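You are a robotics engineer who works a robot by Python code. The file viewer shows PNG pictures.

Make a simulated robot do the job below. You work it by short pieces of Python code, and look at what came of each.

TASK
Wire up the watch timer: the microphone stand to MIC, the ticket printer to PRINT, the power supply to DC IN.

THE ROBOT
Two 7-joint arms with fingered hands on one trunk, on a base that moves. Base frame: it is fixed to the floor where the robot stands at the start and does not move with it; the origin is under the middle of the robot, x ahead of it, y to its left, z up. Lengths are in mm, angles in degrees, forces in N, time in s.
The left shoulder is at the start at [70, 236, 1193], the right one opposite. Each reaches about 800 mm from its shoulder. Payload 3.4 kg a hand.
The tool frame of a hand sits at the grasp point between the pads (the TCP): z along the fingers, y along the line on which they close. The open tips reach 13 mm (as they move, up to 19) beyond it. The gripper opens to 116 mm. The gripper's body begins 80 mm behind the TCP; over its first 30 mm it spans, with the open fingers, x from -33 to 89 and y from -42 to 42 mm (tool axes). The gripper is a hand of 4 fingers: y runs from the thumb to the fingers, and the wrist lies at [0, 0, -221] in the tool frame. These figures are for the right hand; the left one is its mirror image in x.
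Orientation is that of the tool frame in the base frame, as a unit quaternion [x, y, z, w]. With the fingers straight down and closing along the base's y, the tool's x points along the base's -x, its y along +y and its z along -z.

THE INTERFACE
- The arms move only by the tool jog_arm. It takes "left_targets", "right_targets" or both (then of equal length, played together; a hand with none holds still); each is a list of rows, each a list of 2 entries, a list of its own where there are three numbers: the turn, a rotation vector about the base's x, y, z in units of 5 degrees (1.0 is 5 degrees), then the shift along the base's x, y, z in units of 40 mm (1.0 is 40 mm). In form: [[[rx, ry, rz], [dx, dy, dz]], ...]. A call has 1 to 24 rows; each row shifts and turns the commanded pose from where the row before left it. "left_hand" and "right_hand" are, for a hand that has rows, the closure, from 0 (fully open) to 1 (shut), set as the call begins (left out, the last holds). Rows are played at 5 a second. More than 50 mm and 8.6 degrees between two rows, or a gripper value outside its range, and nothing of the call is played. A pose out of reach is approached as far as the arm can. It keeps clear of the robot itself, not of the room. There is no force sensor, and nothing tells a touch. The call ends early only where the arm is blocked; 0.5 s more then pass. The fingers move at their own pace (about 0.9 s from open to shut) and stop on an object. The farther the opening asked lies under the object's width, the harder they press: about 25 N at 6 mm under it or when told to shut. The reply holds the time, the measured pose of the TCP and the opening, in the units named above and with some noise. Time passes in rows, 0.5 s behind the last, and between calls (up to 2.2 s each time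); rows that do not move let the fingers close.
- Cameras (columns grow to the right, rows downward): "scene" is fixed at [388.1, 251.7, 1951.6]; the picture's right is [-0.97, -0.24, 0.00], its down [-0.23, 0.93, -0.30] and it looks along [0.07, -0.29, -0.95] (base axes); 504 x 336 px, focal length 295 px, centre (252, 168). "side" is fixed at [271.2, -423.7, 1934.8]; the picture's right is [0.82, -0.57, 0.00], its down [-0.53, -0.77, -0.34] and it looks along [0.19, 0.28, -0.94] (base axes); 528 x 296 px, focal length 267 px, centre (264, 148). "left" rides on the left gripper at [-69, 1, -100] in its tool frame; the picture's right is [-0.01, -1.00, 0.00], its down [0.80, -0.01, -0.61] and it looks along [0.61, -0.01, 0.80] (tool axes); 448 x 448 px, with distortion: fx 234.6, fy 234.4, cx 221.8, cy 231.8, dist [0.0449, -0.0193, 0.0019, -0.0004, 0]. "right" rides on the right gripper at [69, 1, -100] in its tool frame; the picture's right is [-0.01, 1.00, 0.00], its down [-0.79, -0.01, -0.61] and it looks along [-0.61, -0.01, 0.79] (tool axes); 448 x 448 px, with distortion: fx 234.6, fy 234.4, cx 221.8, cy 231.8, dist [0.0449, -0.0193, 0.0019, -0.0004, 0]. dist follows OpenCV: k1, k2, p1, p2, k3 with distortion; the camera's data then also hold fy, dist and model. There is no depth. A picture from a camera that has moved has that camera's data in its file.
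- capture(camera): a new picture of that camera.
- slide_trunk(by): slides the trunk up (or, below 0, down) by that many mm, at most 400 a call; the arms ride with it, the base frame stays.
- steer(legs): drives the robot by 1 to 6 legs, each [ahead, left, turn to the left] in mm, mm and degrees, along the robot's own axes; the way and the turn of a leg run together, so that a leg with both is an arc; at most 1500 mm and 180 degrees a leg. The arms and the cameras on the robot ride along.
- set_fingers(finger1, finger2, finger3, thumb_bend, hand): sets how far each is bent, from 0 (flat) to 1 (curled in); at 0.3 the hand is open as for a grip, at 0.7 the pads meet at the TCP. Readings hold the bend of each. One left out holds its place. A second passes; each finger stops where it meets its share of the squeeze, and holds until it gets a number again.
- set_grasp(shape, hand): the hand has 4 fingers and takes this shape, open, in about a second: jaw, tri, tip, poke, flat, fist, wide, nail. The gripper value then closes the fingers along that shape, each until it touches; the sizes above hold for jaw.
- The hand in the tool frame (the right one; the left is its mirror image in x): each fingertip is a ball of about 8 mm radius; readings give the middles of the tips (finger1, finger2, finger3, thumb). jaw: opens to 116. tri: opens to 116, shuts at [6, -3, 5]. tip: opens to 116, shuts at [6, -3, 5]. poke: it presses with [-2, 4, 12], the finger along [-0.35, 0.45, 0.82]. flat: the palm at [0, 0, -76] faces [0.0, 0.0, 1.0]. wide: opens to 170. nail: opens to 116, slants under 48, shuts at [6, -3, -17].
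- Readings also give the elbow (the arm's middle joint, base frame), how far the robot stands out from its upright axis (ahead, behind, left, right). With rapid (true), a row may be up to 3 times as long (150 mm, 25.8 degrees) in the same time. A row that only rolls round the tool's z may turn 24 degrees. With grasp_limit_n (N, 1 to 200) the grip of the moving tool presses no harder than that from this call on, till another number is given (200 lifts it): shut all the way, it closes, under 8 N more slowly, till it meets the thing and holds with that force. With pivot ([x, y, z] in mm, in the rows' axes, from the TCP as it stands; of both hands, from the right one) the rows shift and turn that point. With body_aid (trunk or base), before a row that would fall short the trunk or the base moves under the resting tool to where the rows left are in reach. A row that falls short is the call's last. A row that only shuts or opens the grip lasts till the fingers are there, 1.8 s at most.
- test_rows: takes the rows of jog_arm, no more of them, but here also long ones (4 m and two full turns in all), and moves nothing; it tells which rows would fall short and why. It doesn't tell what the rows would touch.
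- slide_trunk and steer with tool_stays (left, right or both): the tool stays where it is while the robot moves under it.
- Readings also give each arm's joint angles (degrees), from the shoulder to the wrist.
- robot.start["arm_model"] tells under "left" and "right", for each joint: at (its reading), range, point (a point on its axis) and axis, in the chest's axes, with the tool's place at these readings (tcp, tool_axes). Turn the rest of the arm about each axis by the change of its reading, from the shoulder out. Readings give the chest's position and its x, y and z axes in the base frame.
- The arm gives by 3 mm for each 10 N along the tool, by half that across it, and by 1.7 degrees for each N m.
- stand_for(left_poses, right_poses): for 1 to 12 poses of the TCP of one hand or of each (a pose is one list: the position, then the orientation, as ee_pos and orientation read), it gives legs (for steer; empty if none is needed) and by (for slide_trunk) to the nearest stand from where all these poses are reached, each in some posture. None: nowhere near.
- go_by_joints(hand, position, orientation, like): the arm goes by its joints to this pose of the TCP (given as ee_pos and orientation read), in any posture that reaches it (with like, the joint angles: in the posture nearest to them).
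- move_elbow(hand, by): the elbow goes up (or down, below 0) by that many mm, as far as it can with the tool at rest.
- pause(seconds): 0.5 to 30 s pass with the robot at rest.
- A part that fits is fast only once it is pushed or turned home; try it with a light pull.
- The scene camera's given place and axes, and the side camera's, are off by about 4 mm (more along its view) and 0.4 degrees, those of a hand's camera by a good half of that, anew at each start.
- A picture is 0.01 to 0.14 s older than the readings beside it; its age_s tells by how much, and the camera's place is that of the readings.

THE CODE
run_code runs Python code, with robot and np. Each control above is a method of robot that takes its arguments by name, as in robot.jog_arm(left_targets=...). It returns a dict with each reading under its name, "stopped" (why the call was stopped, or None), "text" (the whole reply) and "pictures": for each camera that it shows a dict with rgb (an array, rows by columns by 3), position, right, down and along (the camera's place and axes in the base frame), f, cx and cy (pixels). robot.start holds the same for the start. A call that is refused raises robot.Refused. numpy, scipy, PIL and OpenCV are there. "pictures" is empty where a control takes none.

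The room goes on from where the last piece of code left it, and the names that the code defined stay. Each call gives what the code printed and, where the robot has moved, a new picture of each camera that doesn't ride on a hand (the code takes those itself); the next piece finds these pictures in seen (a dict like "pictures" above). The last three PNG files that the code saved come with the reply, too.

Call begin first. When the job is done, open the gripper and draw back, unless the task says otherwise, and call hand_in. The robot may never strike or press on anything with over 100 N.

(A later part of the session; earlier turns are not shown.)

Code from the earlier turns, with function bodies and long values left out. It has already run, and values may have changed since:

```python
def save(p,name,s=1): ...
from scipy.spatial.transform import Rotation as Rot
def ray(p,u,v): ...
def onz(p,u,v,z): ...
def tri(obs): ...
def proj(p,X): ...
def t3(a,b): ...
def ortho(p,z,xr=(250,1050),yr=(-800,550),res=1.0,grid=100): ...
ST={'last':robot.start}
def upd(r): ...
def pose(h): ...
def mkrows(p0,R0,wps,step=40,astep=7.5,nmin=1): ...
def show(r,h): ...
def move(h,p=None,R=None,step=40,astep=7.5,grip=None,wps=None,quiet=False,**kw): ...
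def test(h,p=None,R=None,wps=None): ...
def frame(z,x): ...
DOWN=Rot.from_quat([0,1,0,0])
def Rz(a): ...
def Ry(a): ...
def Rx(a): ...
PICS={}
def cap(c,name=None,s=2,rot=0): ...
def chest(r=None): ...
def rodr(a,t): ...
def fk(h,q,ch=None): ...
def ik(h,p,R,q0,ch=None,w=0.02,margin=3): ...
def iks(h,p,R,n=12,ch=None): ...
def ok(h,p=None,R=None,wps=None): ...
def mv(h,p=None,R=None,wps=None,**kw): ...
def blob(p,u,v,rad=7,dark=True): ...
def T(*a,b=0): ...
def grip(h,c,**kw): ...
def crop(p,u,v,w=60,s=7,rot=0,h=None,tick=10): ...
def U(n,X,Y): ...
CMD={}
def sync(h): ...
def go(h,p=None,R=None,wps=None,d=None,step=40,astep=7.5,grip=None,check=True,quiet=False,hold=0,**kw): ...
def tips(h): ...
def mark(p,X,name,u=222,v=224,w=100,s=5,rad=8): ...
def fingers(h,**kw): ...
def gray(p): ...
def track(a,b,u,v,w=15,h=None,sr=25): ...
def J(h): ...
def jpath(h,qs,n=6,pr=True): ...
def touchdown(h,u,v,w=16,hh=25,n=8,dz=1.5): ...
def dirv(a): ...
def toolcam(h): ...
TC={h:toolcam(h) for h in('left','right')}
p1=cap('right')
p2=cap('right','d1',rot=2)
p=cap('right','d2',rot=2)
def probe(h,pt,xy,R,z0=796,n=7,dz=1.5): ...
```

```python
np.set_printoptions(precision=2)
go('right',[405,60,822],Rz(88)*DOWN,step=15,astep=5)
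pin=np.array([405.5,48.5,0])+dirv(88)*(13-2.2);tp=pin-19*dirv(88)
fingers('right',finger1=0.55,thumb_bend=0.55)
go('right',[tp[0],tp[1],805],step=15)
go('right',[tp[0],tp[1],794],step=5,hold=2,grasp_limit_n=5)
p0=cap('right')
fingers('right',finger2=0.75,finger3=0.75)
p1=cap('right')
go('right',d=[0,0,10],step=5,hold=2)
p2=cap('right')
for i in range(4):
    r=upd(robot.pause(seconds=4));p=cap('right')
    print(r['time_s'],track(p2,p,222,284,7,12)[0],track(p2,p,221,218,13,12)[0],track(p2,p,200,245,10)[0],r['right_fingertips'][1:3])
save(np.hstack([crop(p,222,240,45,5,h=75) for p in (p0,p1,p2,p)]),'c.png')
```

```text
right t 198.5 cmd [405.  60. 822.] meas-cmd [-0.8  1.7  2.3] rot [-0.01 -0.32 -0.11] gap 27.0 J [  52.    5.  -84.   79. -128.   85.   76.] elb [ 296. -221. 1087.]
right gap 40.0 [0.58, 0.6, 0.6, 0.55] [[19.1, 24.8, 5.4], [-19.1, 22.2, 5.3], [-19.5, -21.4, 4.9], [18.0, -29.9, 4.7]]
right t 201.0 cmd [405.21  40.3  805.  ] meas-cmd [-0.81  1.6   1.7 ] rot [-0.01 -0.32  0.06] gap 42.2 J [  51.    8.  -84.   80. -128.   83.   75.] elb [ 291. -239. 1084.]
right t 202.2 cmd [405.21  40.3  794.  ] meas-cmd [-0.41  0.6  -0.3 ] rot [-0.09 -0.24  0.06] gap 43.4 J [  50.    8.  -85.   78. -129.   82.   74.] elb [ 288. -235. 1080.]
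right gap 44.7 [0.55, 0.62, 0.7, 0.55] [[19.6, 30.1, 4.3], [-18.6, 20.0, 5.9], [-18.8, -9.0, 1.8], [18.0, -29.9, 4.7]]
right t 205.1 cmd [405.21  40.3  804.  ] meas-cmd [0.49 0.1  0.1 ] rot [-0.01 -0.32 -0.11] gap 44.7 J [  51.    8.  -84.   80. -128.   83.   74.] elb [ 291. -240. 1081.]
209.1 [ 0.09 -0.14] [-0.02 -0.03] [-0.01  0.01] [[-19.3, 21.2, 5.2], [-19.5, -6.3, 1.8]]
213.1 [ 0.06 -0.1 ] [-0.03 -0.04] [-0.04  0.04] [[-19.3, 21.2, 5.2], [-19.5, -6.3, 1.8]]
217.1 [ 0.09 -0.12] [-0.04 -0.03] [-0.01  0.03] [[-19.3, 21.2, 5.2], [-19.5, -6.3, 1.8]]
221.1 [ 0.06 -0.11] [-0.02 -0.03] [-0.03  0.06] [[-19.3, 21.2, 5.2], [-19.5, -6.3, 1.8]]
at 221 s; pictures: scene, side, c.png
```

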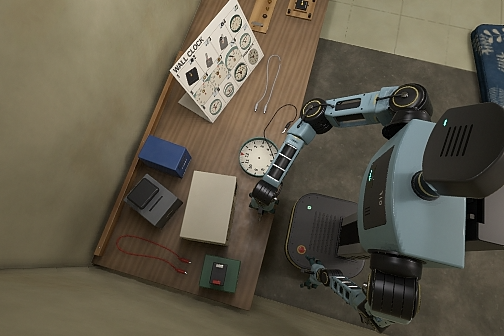

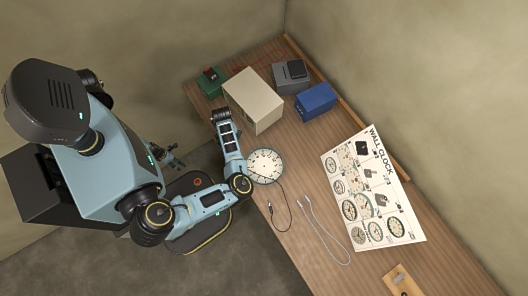

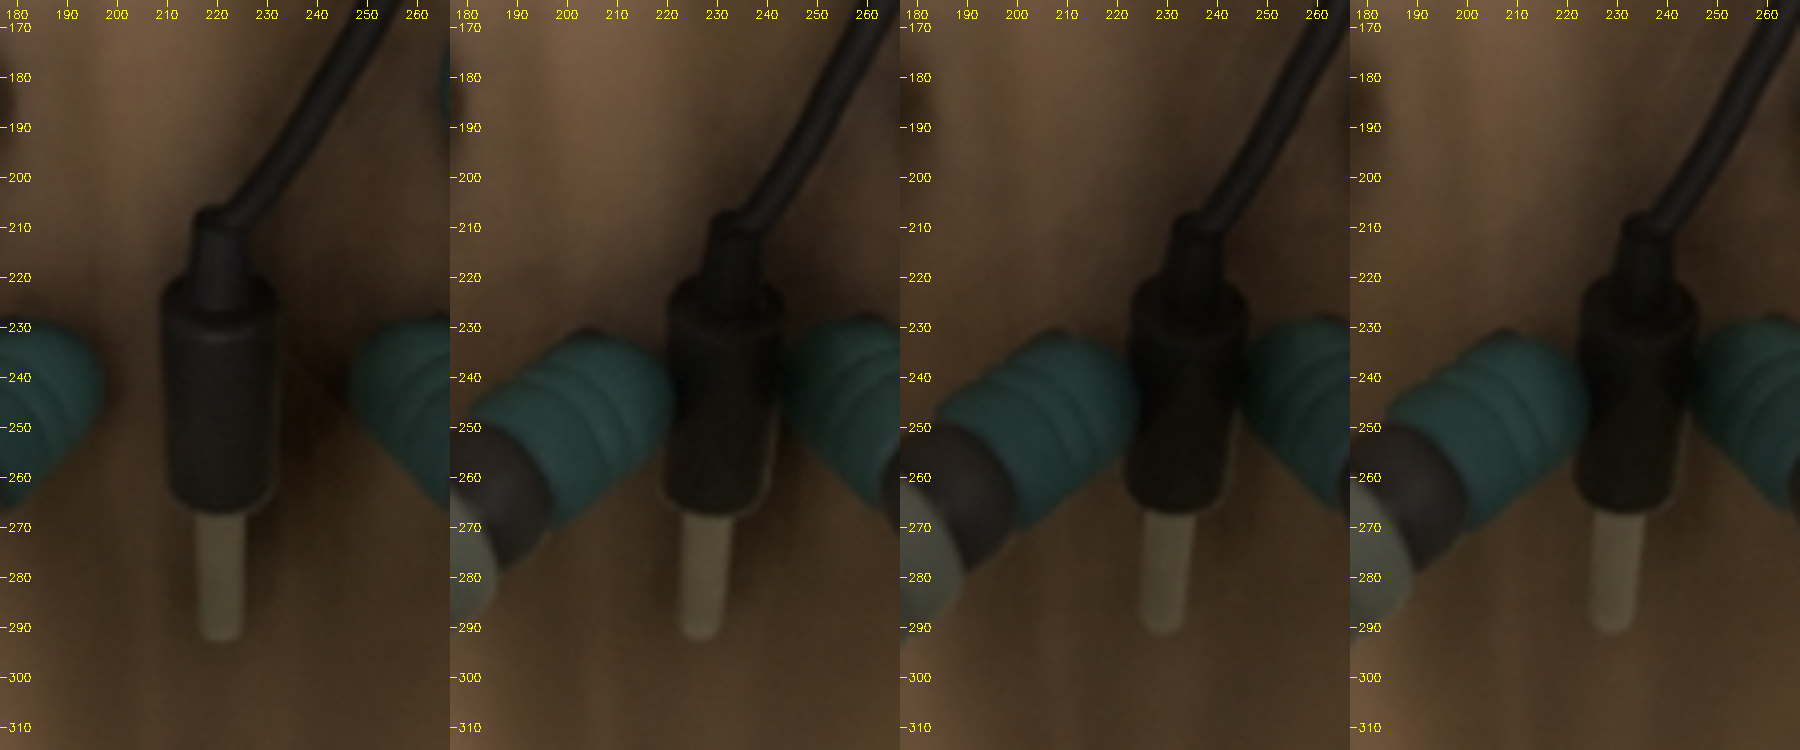

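```python
ims=[p]
for a,tp in ((65,[408,65,808]),(40,[412,85,812]),(12,[415,92,816])):
    go('right',tp,Rz(a)*DOWN,step=10,astep=4,hold=1)
    p=cap('right');ims.append(p);print(track(p2,p,229,284,8,12),ST['last']['right_fingertips'][1:3])
    if track(p2,p,229,280,12,18)[1]<0.6:break
PICS['d3']=p
save(np.hstack([crop(p,228,260,45,4,h=100) for p in ims]),'c.png')
```

```text
right t 222.7 cmd [408.  65. 808.] meas-cmd [ 1.3  1.1 -1. ] rot [-0.54 -0.21  0.25] gap 44.7 J [  49.    2.  -81.   74. -131.   85.   95.] elb [ 290. -208. 1079.]
(array([ 1.04, -3.58]), np.float32(0.7155625)) [[-19.3, 21.2, 5.2], [-19.5, -6.3, 1.8]]
right t 224.8 cmd [412.  85. 812.] meas-cmd [1.2 1.9 1.1] rot [-0.43 -0.16  0.13] gap 44.7 J [  46.   -3.  -76.   69. -136.   87.  118.] elb [ 276. -184. 1068.]
(array([11.33,  3.7 ]), np.float32(0.524752)) [[-19.3, 21.2, 5.2], [-19.5, -6.3, 1.8]]
right t 226.8 cmd [415.  92. 816.] meas-cmd [ 1.6  1.  -0.1] rot [-0.37  0.19  0.17] gap 44.7 J [  44.   -6.  -71.   67. -140.   89.  143.] elb [ 271. -171. 1066.]
(array([  0.38, -25.  ]), np.float32(0.46165732)) [[-18.8, 18.9, 3.2], [-18.9, -5.3, 0.6]]
at 227 s; pictures: scene, side, c.png
```

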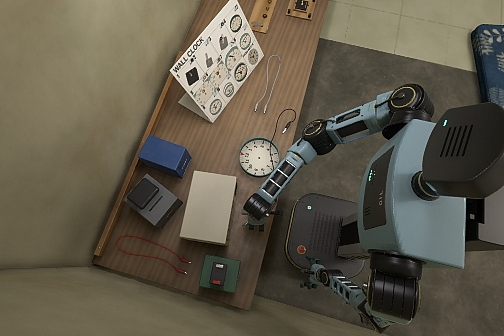

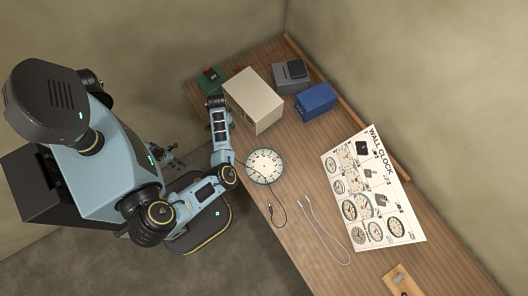

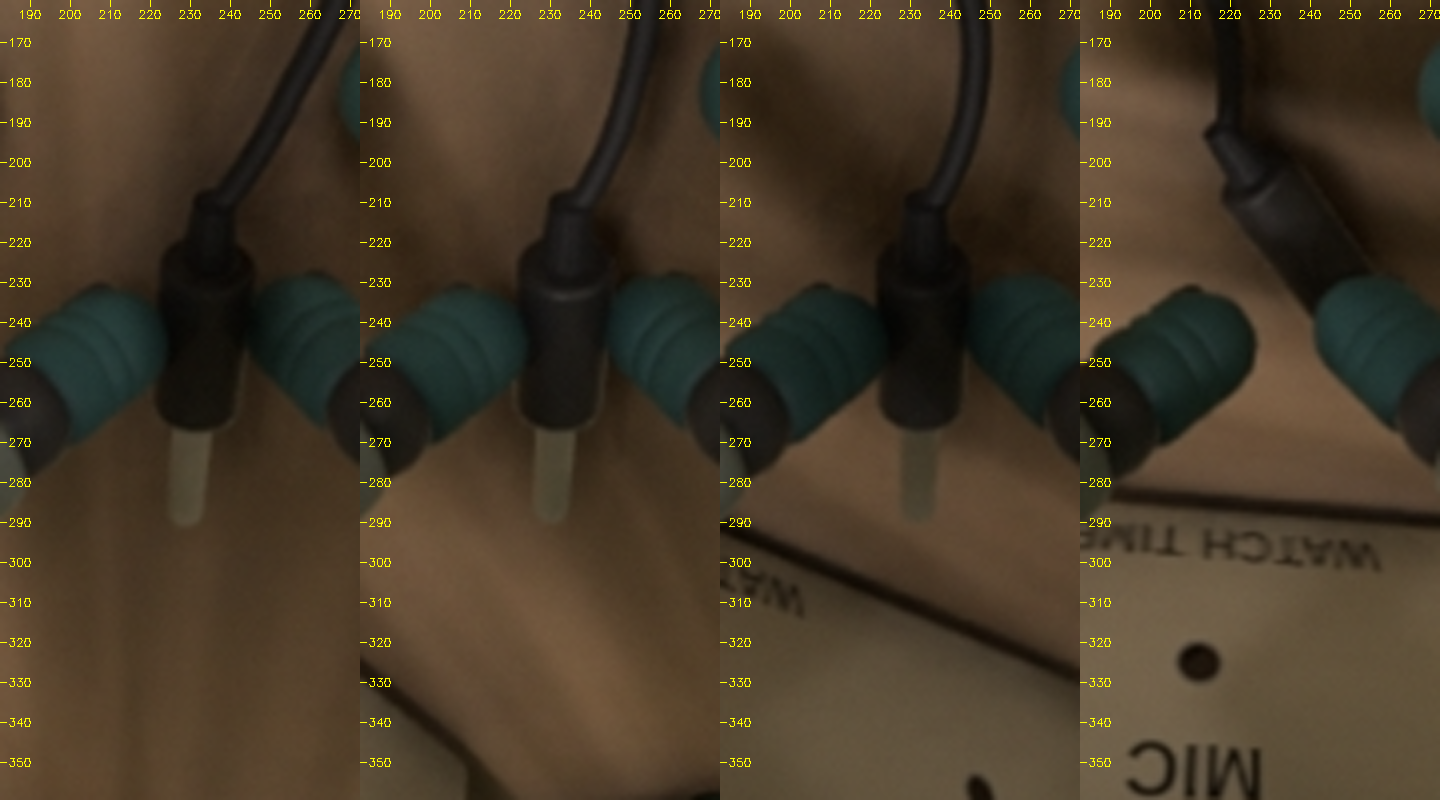

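```python
def onx(p,u,v,x):
    o,d=ray(p,u,v);return o+d*(x-o[0])/d[0]
c=TC['right']
for nm,a,b in (('jaw',(176,182-3),(152,199-3)),('jaw2',(264,181-3),(288,198-3)),('nail',(172,207-3),(124,224-3)),('nail2',(267,206-3),(316,223-3))):
    A,B=onx(c,*a,19),onx(c,*b,19);d=A-B;print(nm,A,B,np.degrees(np.arctan2(abs(d[1]),d[2])),np.linalg.norm(d))
r=upd(robot.set_grasp(shape='nail',hand='right'))
fingers('right',finger1=0.55,thumb_bend=0.55,finger2=0.6,finger3=0.6)
go('right',[412,85,828],Rz(45)*DOWN,step=15,astep=7,hold=1)
p=cap('right','d4',rot=2)
save(ortho(p,787.5,(370,490),(30,170),0.2,10),'o1.png')
```

```text
jaw [ 19.   -22.41   8.66] [ 19.   -30.25  -8.52] 24.530089432285425 18.88382825815154
jaw2 [19.   21.23  8.71] [19.   29.16 -8.89] 24.243985222559424 19.30222754269532
nail [ 19.   -20.34 -15.5 ] [ 19.   -36.14 -27.59] 52.59533654948749 19.89170895133252
nail2 [ 19.    19.07 -15.47] [ 19.    35.14 -28.14] 51.7470004642979 20.467462091869812
right gap 80.5 [0.39, 0.39, 0.39, 0.36] [[18.6, 51.6, 8.2], [-18.1, 52.2, 8.2], [-19.3, -51.8, 8.6], [18.2, -42.7, 8.0]]
right t 231.0 cmd [412.  85. 828.] meas-cmd [-0.3  0.7  0.8] rot [-0.41  0.08 -0.08] gap 63.7 J [  48.   -2.  -76.   72. -134.   89.  114.] elb [ 284. -188. 1079.]
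at 231 s; pictures: scene, side, d4.png, o1.png
```

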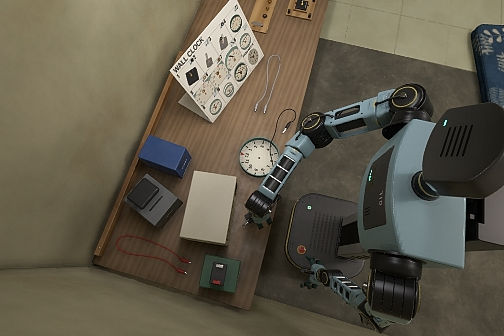

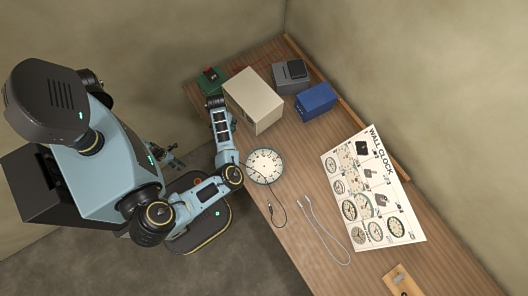

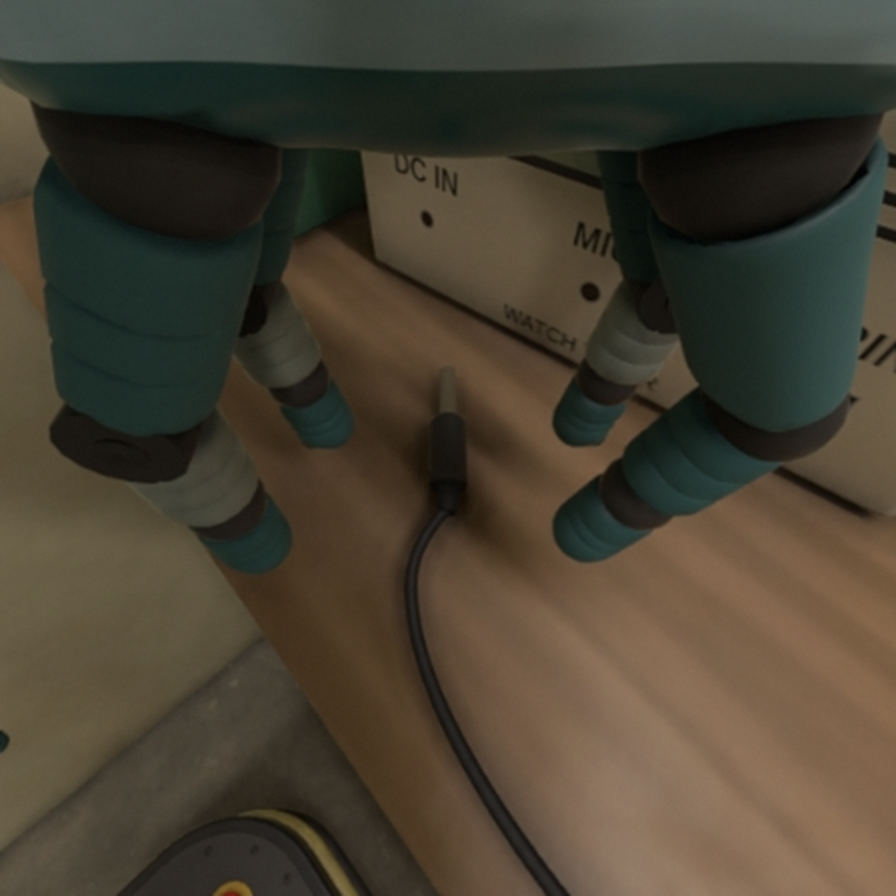

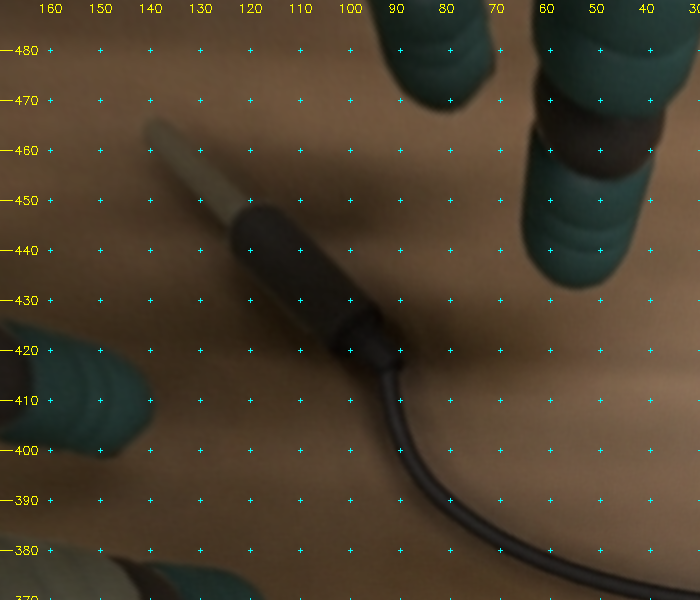

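```python
pin=np.array([424,99,0])+dirv(45)*(13-2.2);tp=pin-19*dirv(45)
go('right',[tp[0],tp[1],812],step=15,grasp_limit_n=12)
fingers('right',finger1=0.53,thumb_bend=0.53,finger2=0.62,finger3=0.62)
fingers('right',finger1=0.53,thumb_bend=0.53,finger2=0.62,finger3=0.62)
go('right',[tp[0],tp[1],800],step=8)
go('right',[tp[0],tp[1],794.6],step=3,hold=2)
p0=cap('right')
fingers('right',finger2=0.72,finger3=0.72)
p1=cap('right')
go('right',d=[0,0,6],step=3,hold=1)
p2=cap('right')
save(np.hstack([crop(p,222,240,60,4,h=90) for p in (p0,p1,p2)]),'c.png')
```

```text
right t 232.1 cmd [418.2  93.2 812. ] meas-cmd [0.2 1.6 0.4] rot [-0.41  0.08 -0.08] gap 57.3 J [  48.   -5.  -77.   65. -135.   86.  112.] elb [ 282. -176. 1075.]
right gap 51.7 [0.52, 0.62, 0.62, 0.54] [[18.8, 34.2, 5.1], [-18.5, 19.8, 5.3], [-19.0, -19.8, 5.2], [18.4, -32.2, 5.0]]
right gap 50.3 [0.53, 0.62, 0.62, 0.54] [[18.4, 33.6, 4.7], [-18.5, 19.8, 5.3], [-19.0, -19.8, 5.2], [18.4, -32.2, 5.0]]
right t 235.3 cmd [418.2  93.2 800. ] meas-cmd [ 0.1  1.8 -0.4] rot [-0.41  0.08 -0.08] gap 50.3 J [  48.   -6.  -78.   62. -135.   84.  111.] elb [ 281. -171. 1073.]
right t 236.2 cmd [418.2  93.2 794.6] meas-cmd [0.3 2.3 0.9] rot [-0.41  0.08 -0.08] gap 50.3 J [  47.   -6.  -78.   61. -135.   83.  111.] elb [ 280. -169. 1076.]
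right gap 50.3 [0.53, 0.67, 0.66, 0.54] [[18.4, 33.6, 4.7], [-18.7, 12.0, 4.4], [-18.8, -14.3, 4.5], [18.4, -32.2, 5.0]]
right t 238.1 cmd [418.2  93.2 800.6] meas-cmd [0.8 2.  1.5] rot [-0.41  0.08 -0.08] gap 50.3 J [  48.   -6.  -78.   63. -135.   84.  111.] elb [ 277. -170. 1074.]
at 238 s; pictures: scene, side, c.png
```

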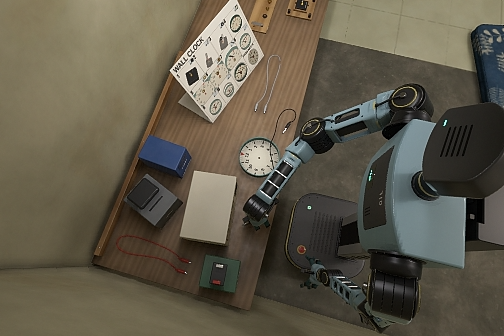

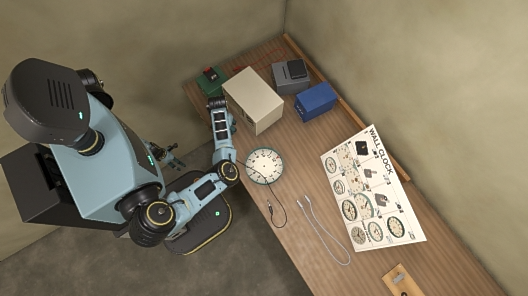

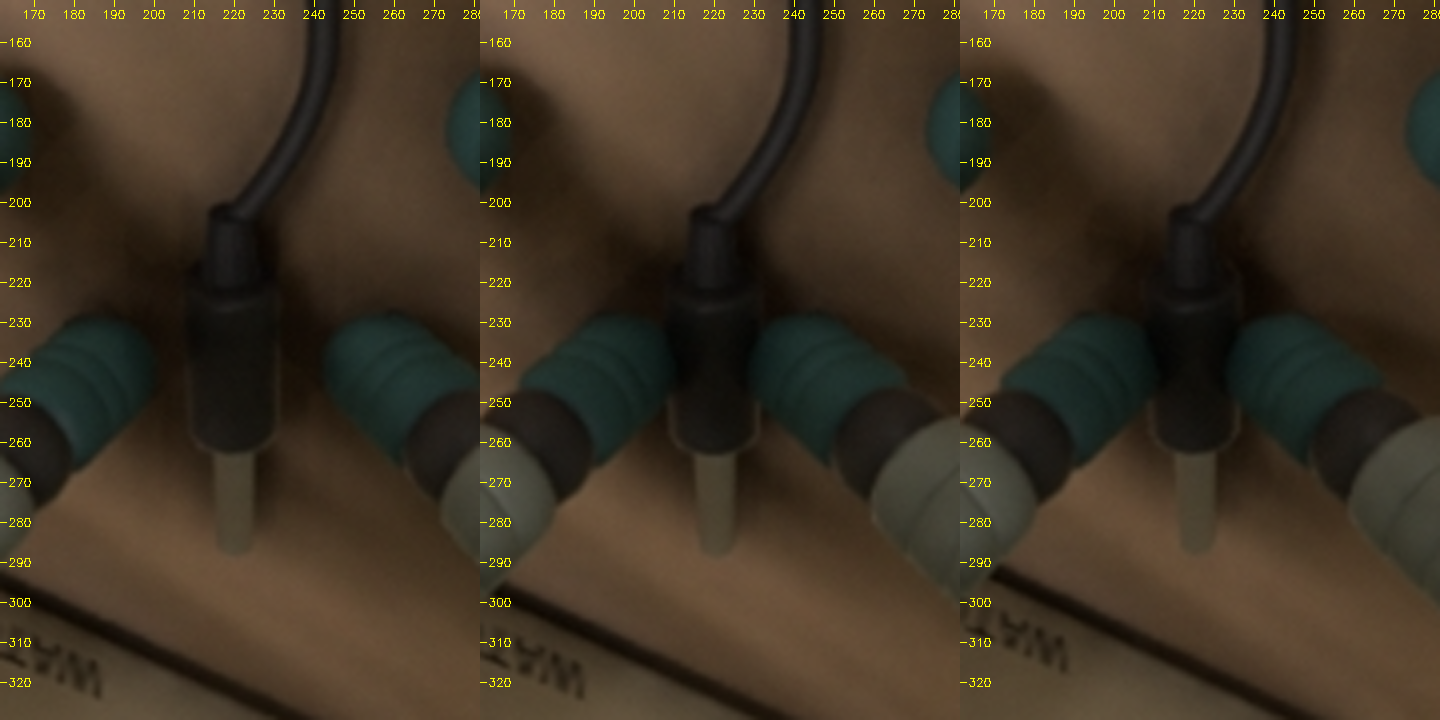

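```python
go('right',d=[-12,0,0],step=6,hold=0)
p0=cap('right')
grip('right',0.96);print(ST['last']['right_shape'])
p1=cap('right')
r=upd(robot.pause(seconds=1.5));print(r['right_fingertips'])
p2=cap('right')
save(np.hstack([crop(p,222,250,60,4,h=90) for p in (p0,p1,p2)]),'c.png')
```

```text
right t 238.9 cmd [406.2  93.2 800.6] meas-cmd [-0.6  1.3  0.5] rot [-0.41  0.08 -0.08] gap 50.3 J [  46.   -5.  -78.   66. -136.   85.  114.] elb [ 274. -175. 1072.]
right grip 0.96 gap 5.7 [0.74, 0.73, 0.73, 0.49] [[19.3, 10.0, -16.4], [-18.8, 11.3, -17.5], [-19.4, -11.4, -16.7], [18.9, -8.7, -17.8]]
nail
[[19.3, 10.0, -16.4], [-18.8, 11.3, -17.5], [-18.9, -9.9, -16.8], [18.7, -11.0, -17.6]]
at 243 s; pictures: scene, side, c.png
```

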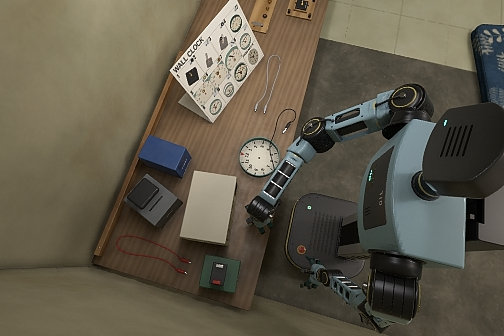

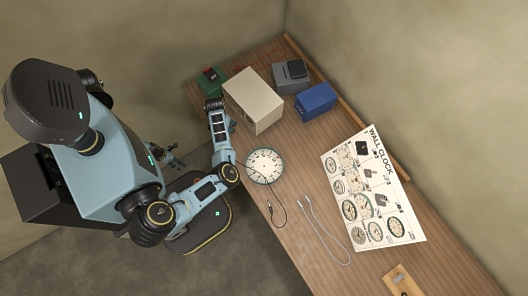

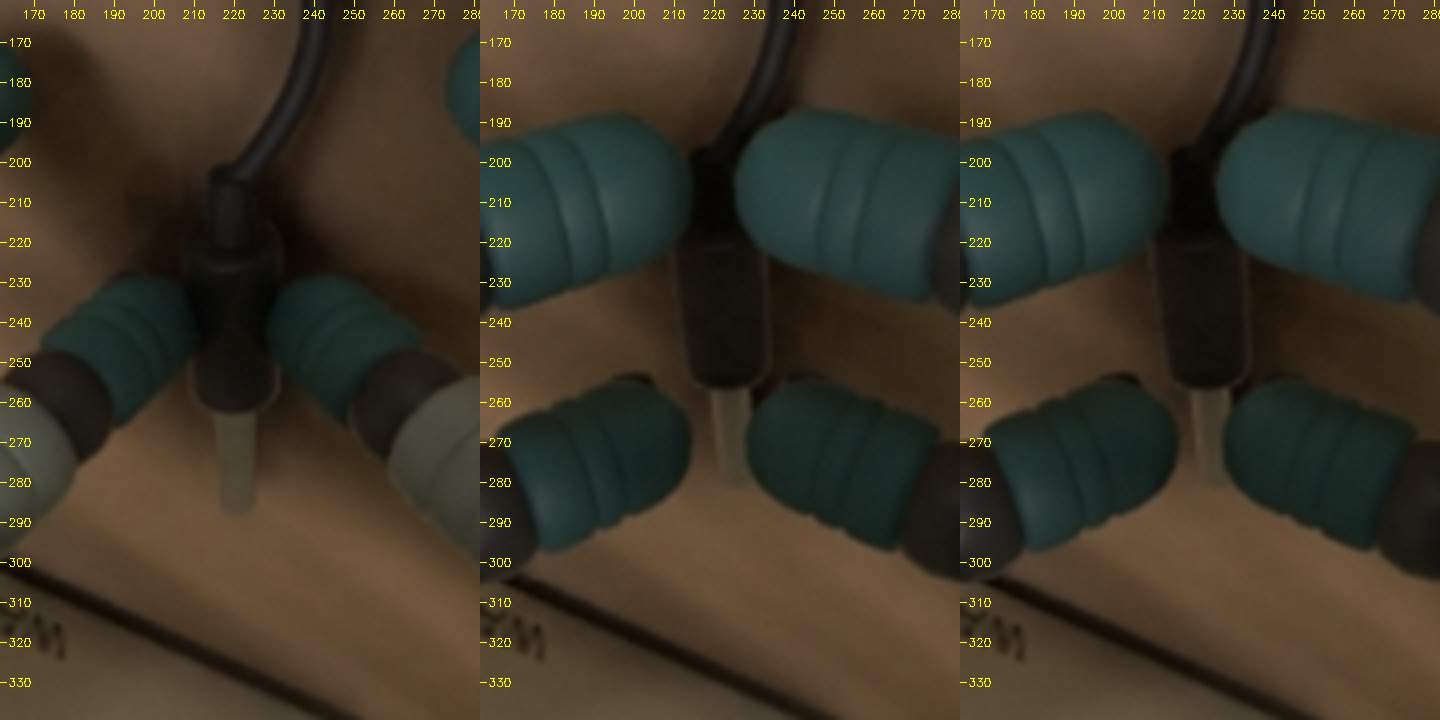

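```python
go('right',d=[0,0,25],grip=0.7,grasp_limit_n=200)
r=upd(robot.set_grasp(shape='jaw',hand='right'));grip('right',0.74)
p=cap('right','d5',rot=2)
save(ortho(p,787.5,(370,490),(30,170),0.2,10),'o1.png')
```

```text
right t 244.1 cmd [406.2  93.2 825.6] meas-cmd [-0.4  0.6  0.4] rot [-0.41  0.08 -0.08] gap 35.1 J [  48.   -3.  -77.   71. -134.   89.  115.] elb [ 282. -181. 1078.]
right grip 0.74 gap 29.1 [0.61, 0.61, 0.61, 0.6] [[19.7, 20.5, 4.3], [-19.6, 20.8, 4.4], [-18.6, -21.1, 3.7], [18.0, -22.6, 4.6]]
at 247 s; pictures: scene, side, d5.png, o1.png
```

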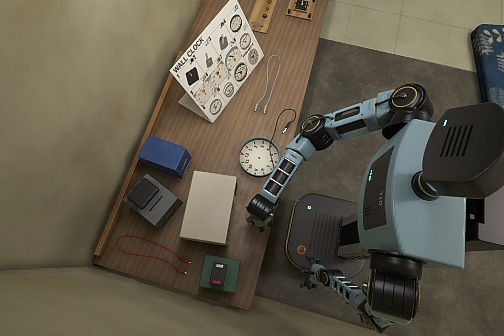

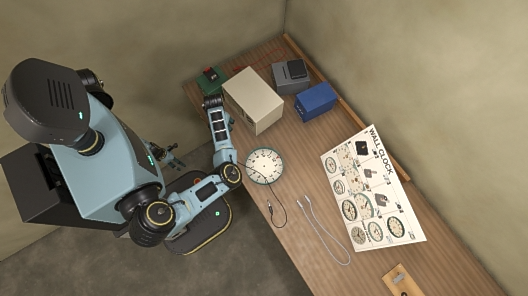

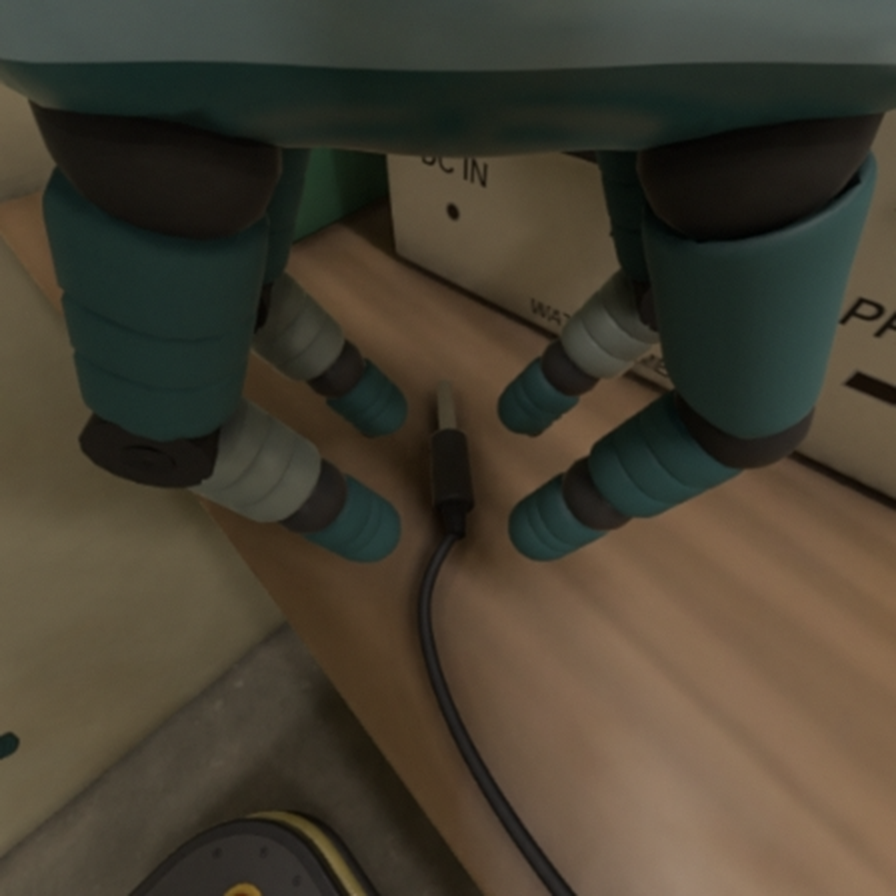

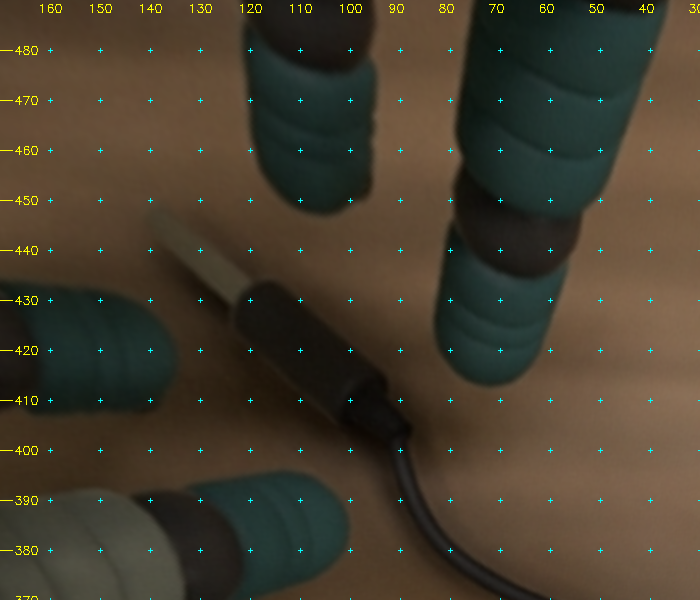

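```python
pin=np.array([409.5,97.5,0])+dirv(47.5)*(12-2.2);tp=pin-19*dirv(47)
go('right',[tp[0],tp[1],802],Rz(47)*DOWN,step=12)
go('right',[tp[0],tp[1],794.3],step=4,hold=2)
p0=cap('right')
grip('right',1.0,grasp_limit_n=10);r=upd(robot.pause(seconds=0.5));print(r['right_fingertips'])
p1=cap('right')
go('right',d=[0,0,-3],step=3,hold=2,check=False);print(ST['last']['right_fingertips'])
p2=cap('right')
go('right',d=[0,0,14],step=5,hold=2,check=False);print(ST['last']['right_fingertips'])
p3=cap('right')
save(np.hstack([crop(p,222,230,45,4,h=80) for p in (p0,p1,p2,p3)]),'c.png')
```

```text
right t 247.9 cmd [403.16  90.83 802.  ] meas-cmd [0.04 1.17 0.2 ] rot [-0.51  0.03 -0.08] gap 29.3 J [  47.   -4.  -79.   68. -135.   85.  112.] elb [ 277. -180. 1070.]
right t 248.7 cmd [403.16  90.83 794.3 ] meas-cmd [ 0.24  0.87 -0.3 ] rot [-0.45  0.18 -0.08] gap 29.3 J [  46.   -4.  -79.   66. -135.   84.  112.] elb [ 274. -177. 1067.]
right grip 1.0 gap 0.2 [0.7, 0.67, 0.67, 0.7] [[19.2, 7.1, 5.3], [-18.8, 12.0, 4.5], [-19.2, -11.5, 5.7], [18.2, -4.6, 5.3]]
[[19.2, 7.1, 5.3], [-18.8, 12.0, 4.5], [-19.2, -11.5, 5.7], [18.8, -4.4, 5.0]]
right t 251.9 cmd [403.16  90.83 791.3 ] meas-cmd [-1.36  2.27  2.4 ] rot [-0.3   0.12  0.03] gap 0.2 J [  46.   -4.  -79.   66. -135.   84.  112.] elb [ 278. -181. 1070.]
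[[19.2, 7.1, 5.3], [-18.8, 12.0, 4.5], [-19.2, -11.5, 5.7], [18.8, -4.4, 5.0]]
right t 254.1 cmd [403.16  90.83 805.3 ] meas-cmd [-0.16  1.27  0.6 ] rot [-0.47 -0.08  0.03] gap 0.2 J [  47.   -3.  -79.   69. -135.   86.  113.] elb [ 279. -180. 1070.]
[[19.2, 7.1, 5.3], [-18.8, 12.0, 4.5], [-19.2, -11.5, 5.7], [18.8, -4.4, 5.0]]
at 254 s; pictures: scene, side, c.png
```

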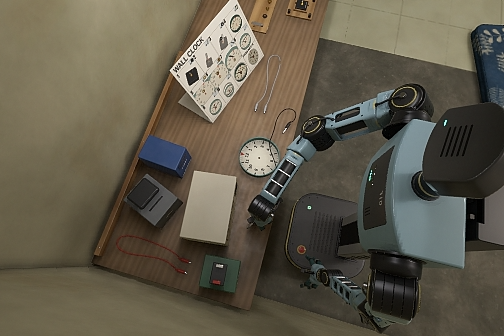

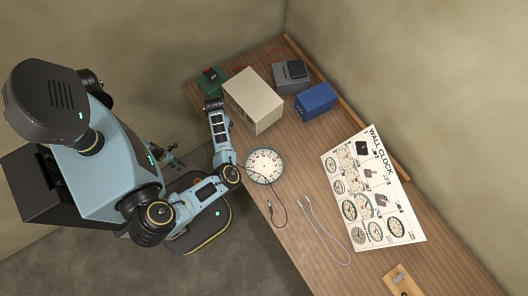

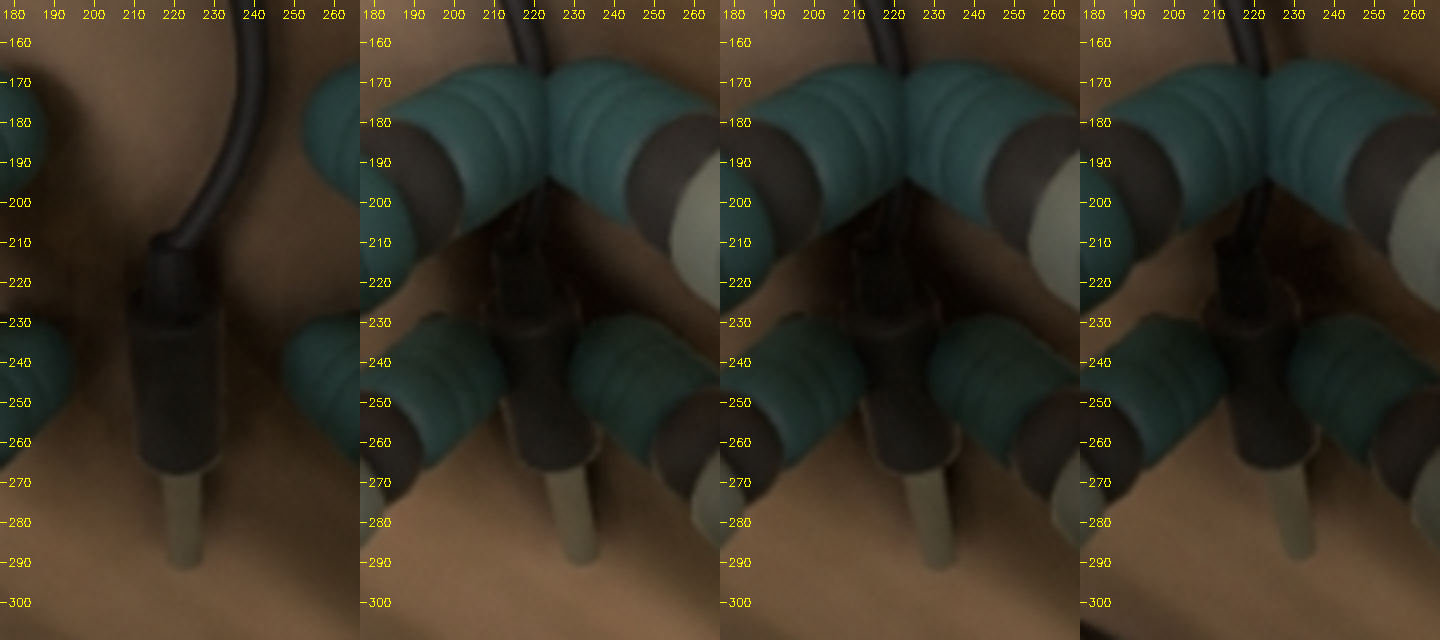

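```python
ims=[]
for a,tp in ((35,[406,92,806]),(22,[410,94,806]),(10,[413,95,806]),(-2,[415,96,806])):
    go('right',tp,Rz(a)*DOWN,step=10,astep=4,hold=0,check=False,quiet=True)
    p=cap('right');ims.append(p);print(ST['last']['time_s'],ST['last']['right_fingertips'])
r=upd(robot.pause(seconds=3));ims.append(cap('right'));print(r['right_fingertips'])
save(np.hstack([crop(p,222,250,40,4,h=90) for p in ims]),'c.png')
```

```text
255.4 [[19.2, 7.1, 5.3], [-18.6, 12.4, 4.3], [-19.2, -11.5, 5.7], [18.5, -4.5, 5.4]]
256.7 [[19.2, 7.1, 5.3], [-18.6, 12.4, 4.3], [-19.2, -11.5, 5.7], [18.5, -4.5, 5.4]]
258.0 [[19.2, 7.1, 5.3], [-18.6, 12.4, 4.3], [-19.2, -11.5, 5.7], [18.5, -4.5, 5.4]]
259.5 [[19.2, 7.1, 5.3], [-18.6, 12.4, 4.3], [-19.2, -11.5, 5.7], [18.5, -4.5, 5.4]]
[[19.2, 7.1, 5.3], [-18.6, 12.4, 4.3], [-19.2, -11.5, 5.7], [18.5, -4.5, 5.4]]
at 263 s; pictures: scene, side, c.png
```

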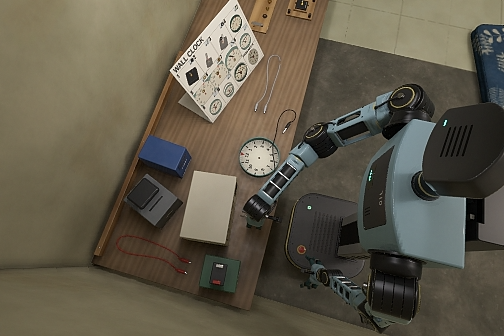

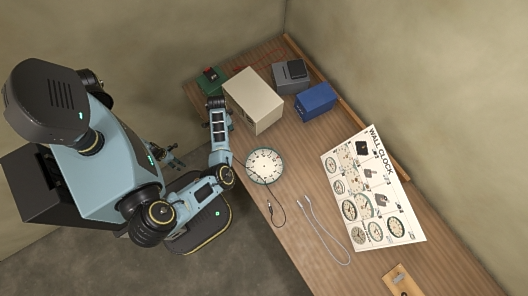

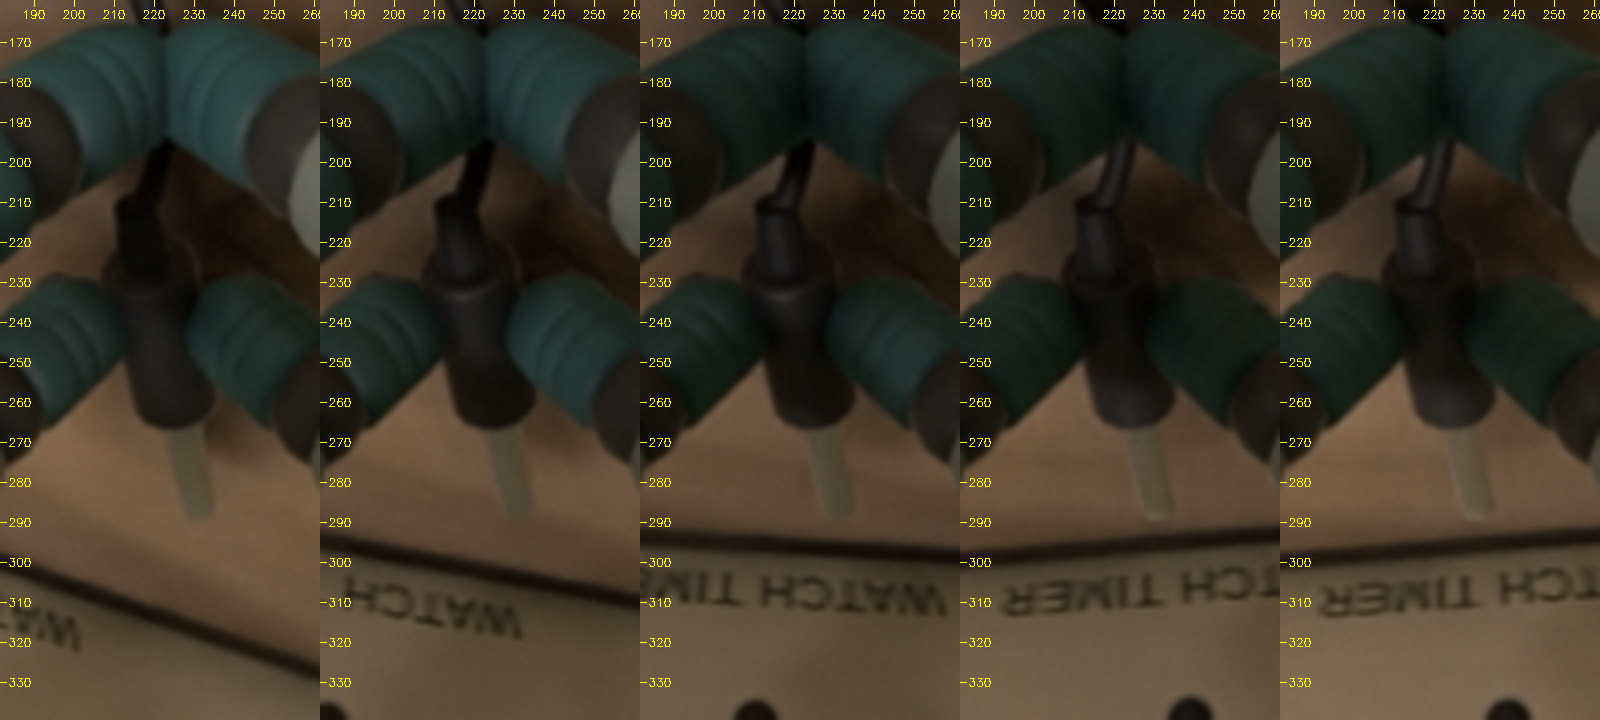

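```python
def capx(h,name):
    p=dict(cap(h));PICS[name]=p;p['cmd']=CMD[h];p['meas']=pose(h);return p
def camat(h,pos,R,rgb=None):
    c=dict(TC[h]);c['position']=pos+R.apply(TC[h]['position'])
    for k in('right','down','along'):c[k]=R.apply(TC[h][k])
    if rgb is not None:c['rgb']=rgb
    return c
SK=np.array([507,108,818.])
obs=[]
for n,tp in (('e1',[415,75,826]),('e2',[415,125,826]),('e3',[420,98,826])):
    go('right',tp,step=15,hold=2,check=False)
    p=capx('right',n);u,v=proj(p,SK)[0];b=blob(p,u,v,9);print((u,v),b);obs.append((p,*b))
print(tri(obs),tri([(camat('right',*o[0]['cmd']),o[1],o[2]) for o in obs]))
o2=[]
for n in('c4','d1','d4','c5','b1'):
    p=PICS[n];u,v=proj(p,SK)[0]
    if n!='b1':b=blob(p,u,v,8);print(n,(round(u,1),round(v,1)),np.round(b,1));o2.append((p,*b))
print(tri(o2),tri(o2+obs))
save(np.hstack([crop(PICS[n],222,290,70,4,h=70) for n in('e1','e2','e3')]),'c.png')
```

```text
right t 263.5 cmd [415.  75. 826.] meas-cmd [0.6 0.  1.2] rot [0.01 0.34 0.17] gap 0.2 J [  42.   -2.  -68.   73. -142.   93.  156.] elb [ 266. -191. 1058.]
(np.float64(267.0172948058148), np.float64(311.5518339254432)) (np.float64(265.394252256195), np.float64(312.8511276001777))
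right t 264.8 cmd [415. 125. 826.] meas-cmd [0.4 0.7 0.9] rot [-0.11  0.23  0.28] gap 0.2 J [  44.  -13.  -69.   60. -143.   90.  156.] elb [ 263. -143. 1076.]
(np.float64(202.80220905436605), np.float64(311.8898375755452)) (np.float64(199.5092124413778), np.float64(313.7470756293461))
right t 266.0 cmd [420.  98. 826.] meas-cmd [0.1 1.2 0.9] rot [0.   0.11 0.17] gap 0.2 J [  44.   -7.  -69.   66. -142.   91.  156.] elb [ 271. -165. 1067.]
(np.float64(237.52305929149455), np.float64(307.01943816037846)) (np.float64(234.34035504179997), np.float64(308.1975642481164))
(array([503.67, 105.81, 821.48]), array([0.22, 0.34, 0.42])) (array([504.29, 103.74, 821.22]), array([0.54, 0.15, 0.53]))
c4 (np.float64(225.5), np.float64(272.1)) [224.2 272.7]
d1 (np.float64(233.3), np.float64(339.8)) [230.6 345.1]
d4 (np.float64(155.2), np.float64(299.1)) [152.4 301.4]
c5 (np.float64(173.4), np.float64(324.2)) [172.8 325.1]
(array([506.16, 106.04, 821.04]), array([1.2 , 1.2 , 0.44, 0.79])) (array([505.84, 105.94, 820.72]), array([0.9 , 1.62, 0.89, 0.54, 0.79, 0.37, 0.92]))
at 266 s; pictures: scene, side, c.png
```

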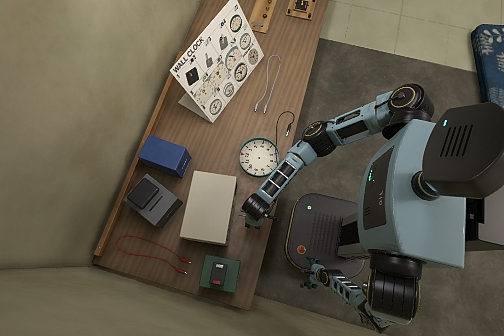

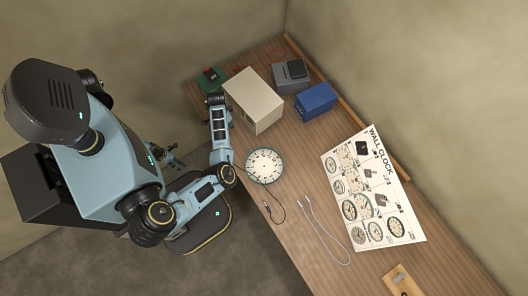

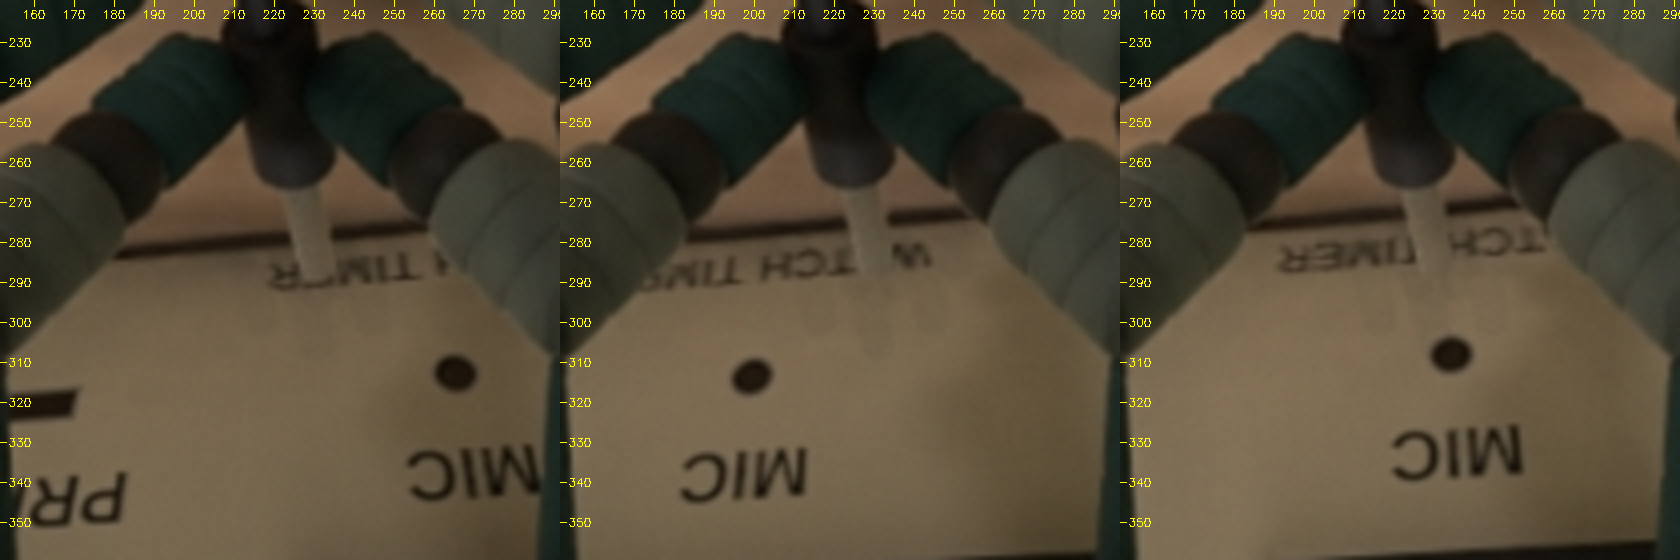

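```python
c=TC['right']
A=onz(c,230.4,285.2,7.3);B=onz(c,215.5,211,5.0);ax=(A-B)/np.linalg.norm(A-B);tip=A+3*ax
print(A,B,ax,tip,np.linalg.norm(A-B))
def align(ax_t,yaw,pitch=0,base=None):
    # hand orientation near vertical that sends the tool vector ax_t to the world direction (yaw,pitch)
    w=np.array([np.cos(np.radians(pitch))*np.cos(np.radians(yaw)),np.cos(np.radians(pitch))*np.sin(np.radians(yaw)),np.sin(np.radians(pitch))])
    R0=base or Rz(yaw)*DOWN;a=R0.apply(ax_t);v=np.cross(a,w);s=np.linalg.norm(v)
    return (Rot.from_rotvec(v/s*np.arctan2(s,a@w)) if s>1e-9 else Rot.identity())*R0
YT=4.9
RI=align(ax,YT);print((RI*DOWN.inv()).as_euler('ZYX',degrees=True))
SKc=np.array([504,104.7,820.3])
go('right',SKc-7*dirv(YT)-RI.apply(tip),RI,step=5,hold=2)
p=capx('right','e4')
print(proj(camat('right',*CMD['right']),SKc),blob(p,*proj(camat('right',*CMD['right']),SKc)[0],6),proj(c,tip))
save(crop(p,228,280,35,12),'c.png')
```

```text
[-60.22   5.35   7.3 ] [ 2.35 -3.21  5.  ] [-0.99  0.14  0.04] [-63.19   5.75   7.41] 63.19747987516957
[-2.88 -2.09  0.14]
right t 267.7 cmd [433.4  101.53 825.39] meas-cmd [ 0.8   1.37 -0.49] rot [-0.44  0.04  0.24] gap 0.2 J [  45.   -9.  -69.   63. -144.   89.  156.] elb [ 271. -158. 1072.]
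[[232.12 293.81]] (np.float64(229.47781077068436), np.float64(295.4104197597517)) [[230.92 287.84]]
at 268 s; pictures: scene, side, c.png
```

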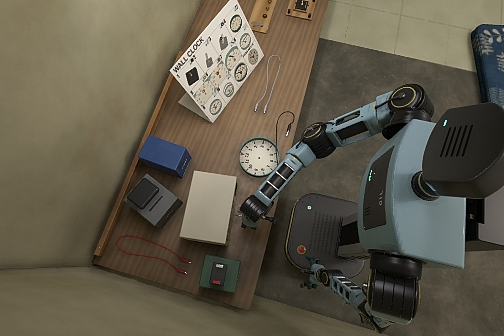

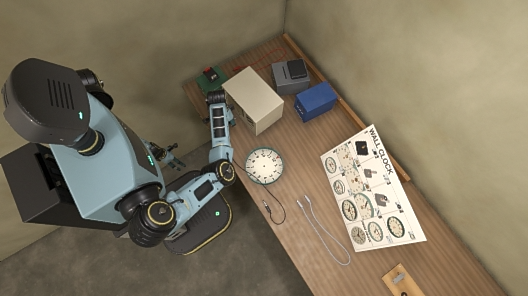

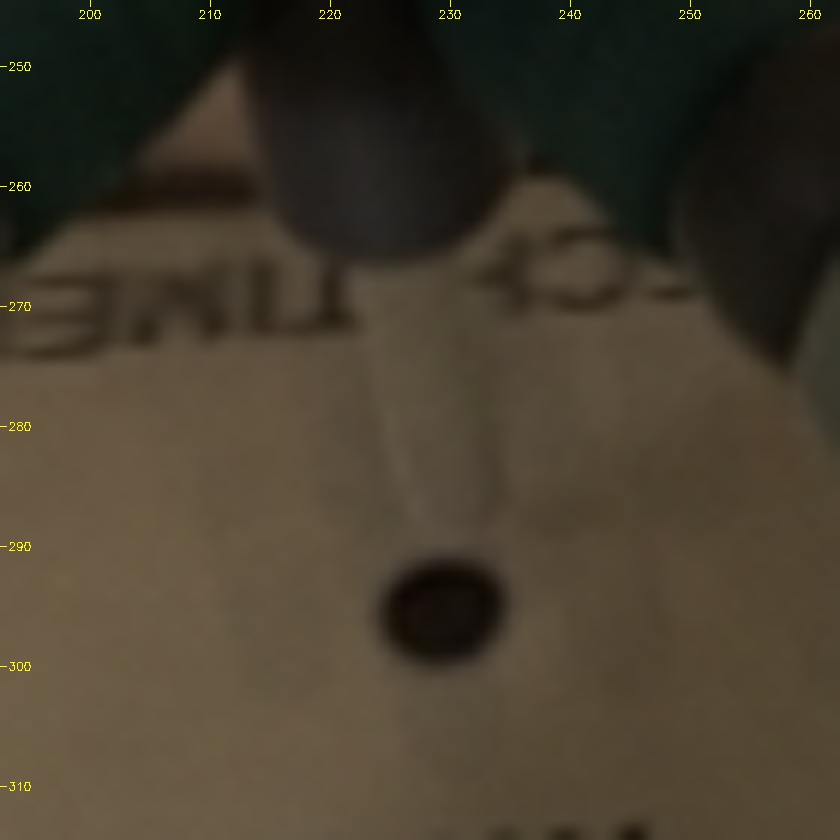

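```python
def lat(a): return dirv(a+90)
go('right',d=-1.9*lat(YT)+[0,0,1.3]+2*dirv(YT),hold=2,check=False)
p1=capx('right','e5')
print('want',proj(c,tip+5*ax),blob(p1,231,292,6))
save(crop(p1,228,295,45,10),'c.png')
```

```text
right t 268.4 cmd [435.55  99.81 826.69] meas-cmd [0.55 0.49 0.31] rot [-0.32  0.15  0.12] gap 0.2 J [  45.   -8.  -69.   63. -144.   89.  155.] elb [ 274. -159. 1070.]
want [[231.79 292.14]] (np.float64(231.80070228406404), np.float64(291.94518738514046))
at 268 s; pictures: scene, side, c.png
```

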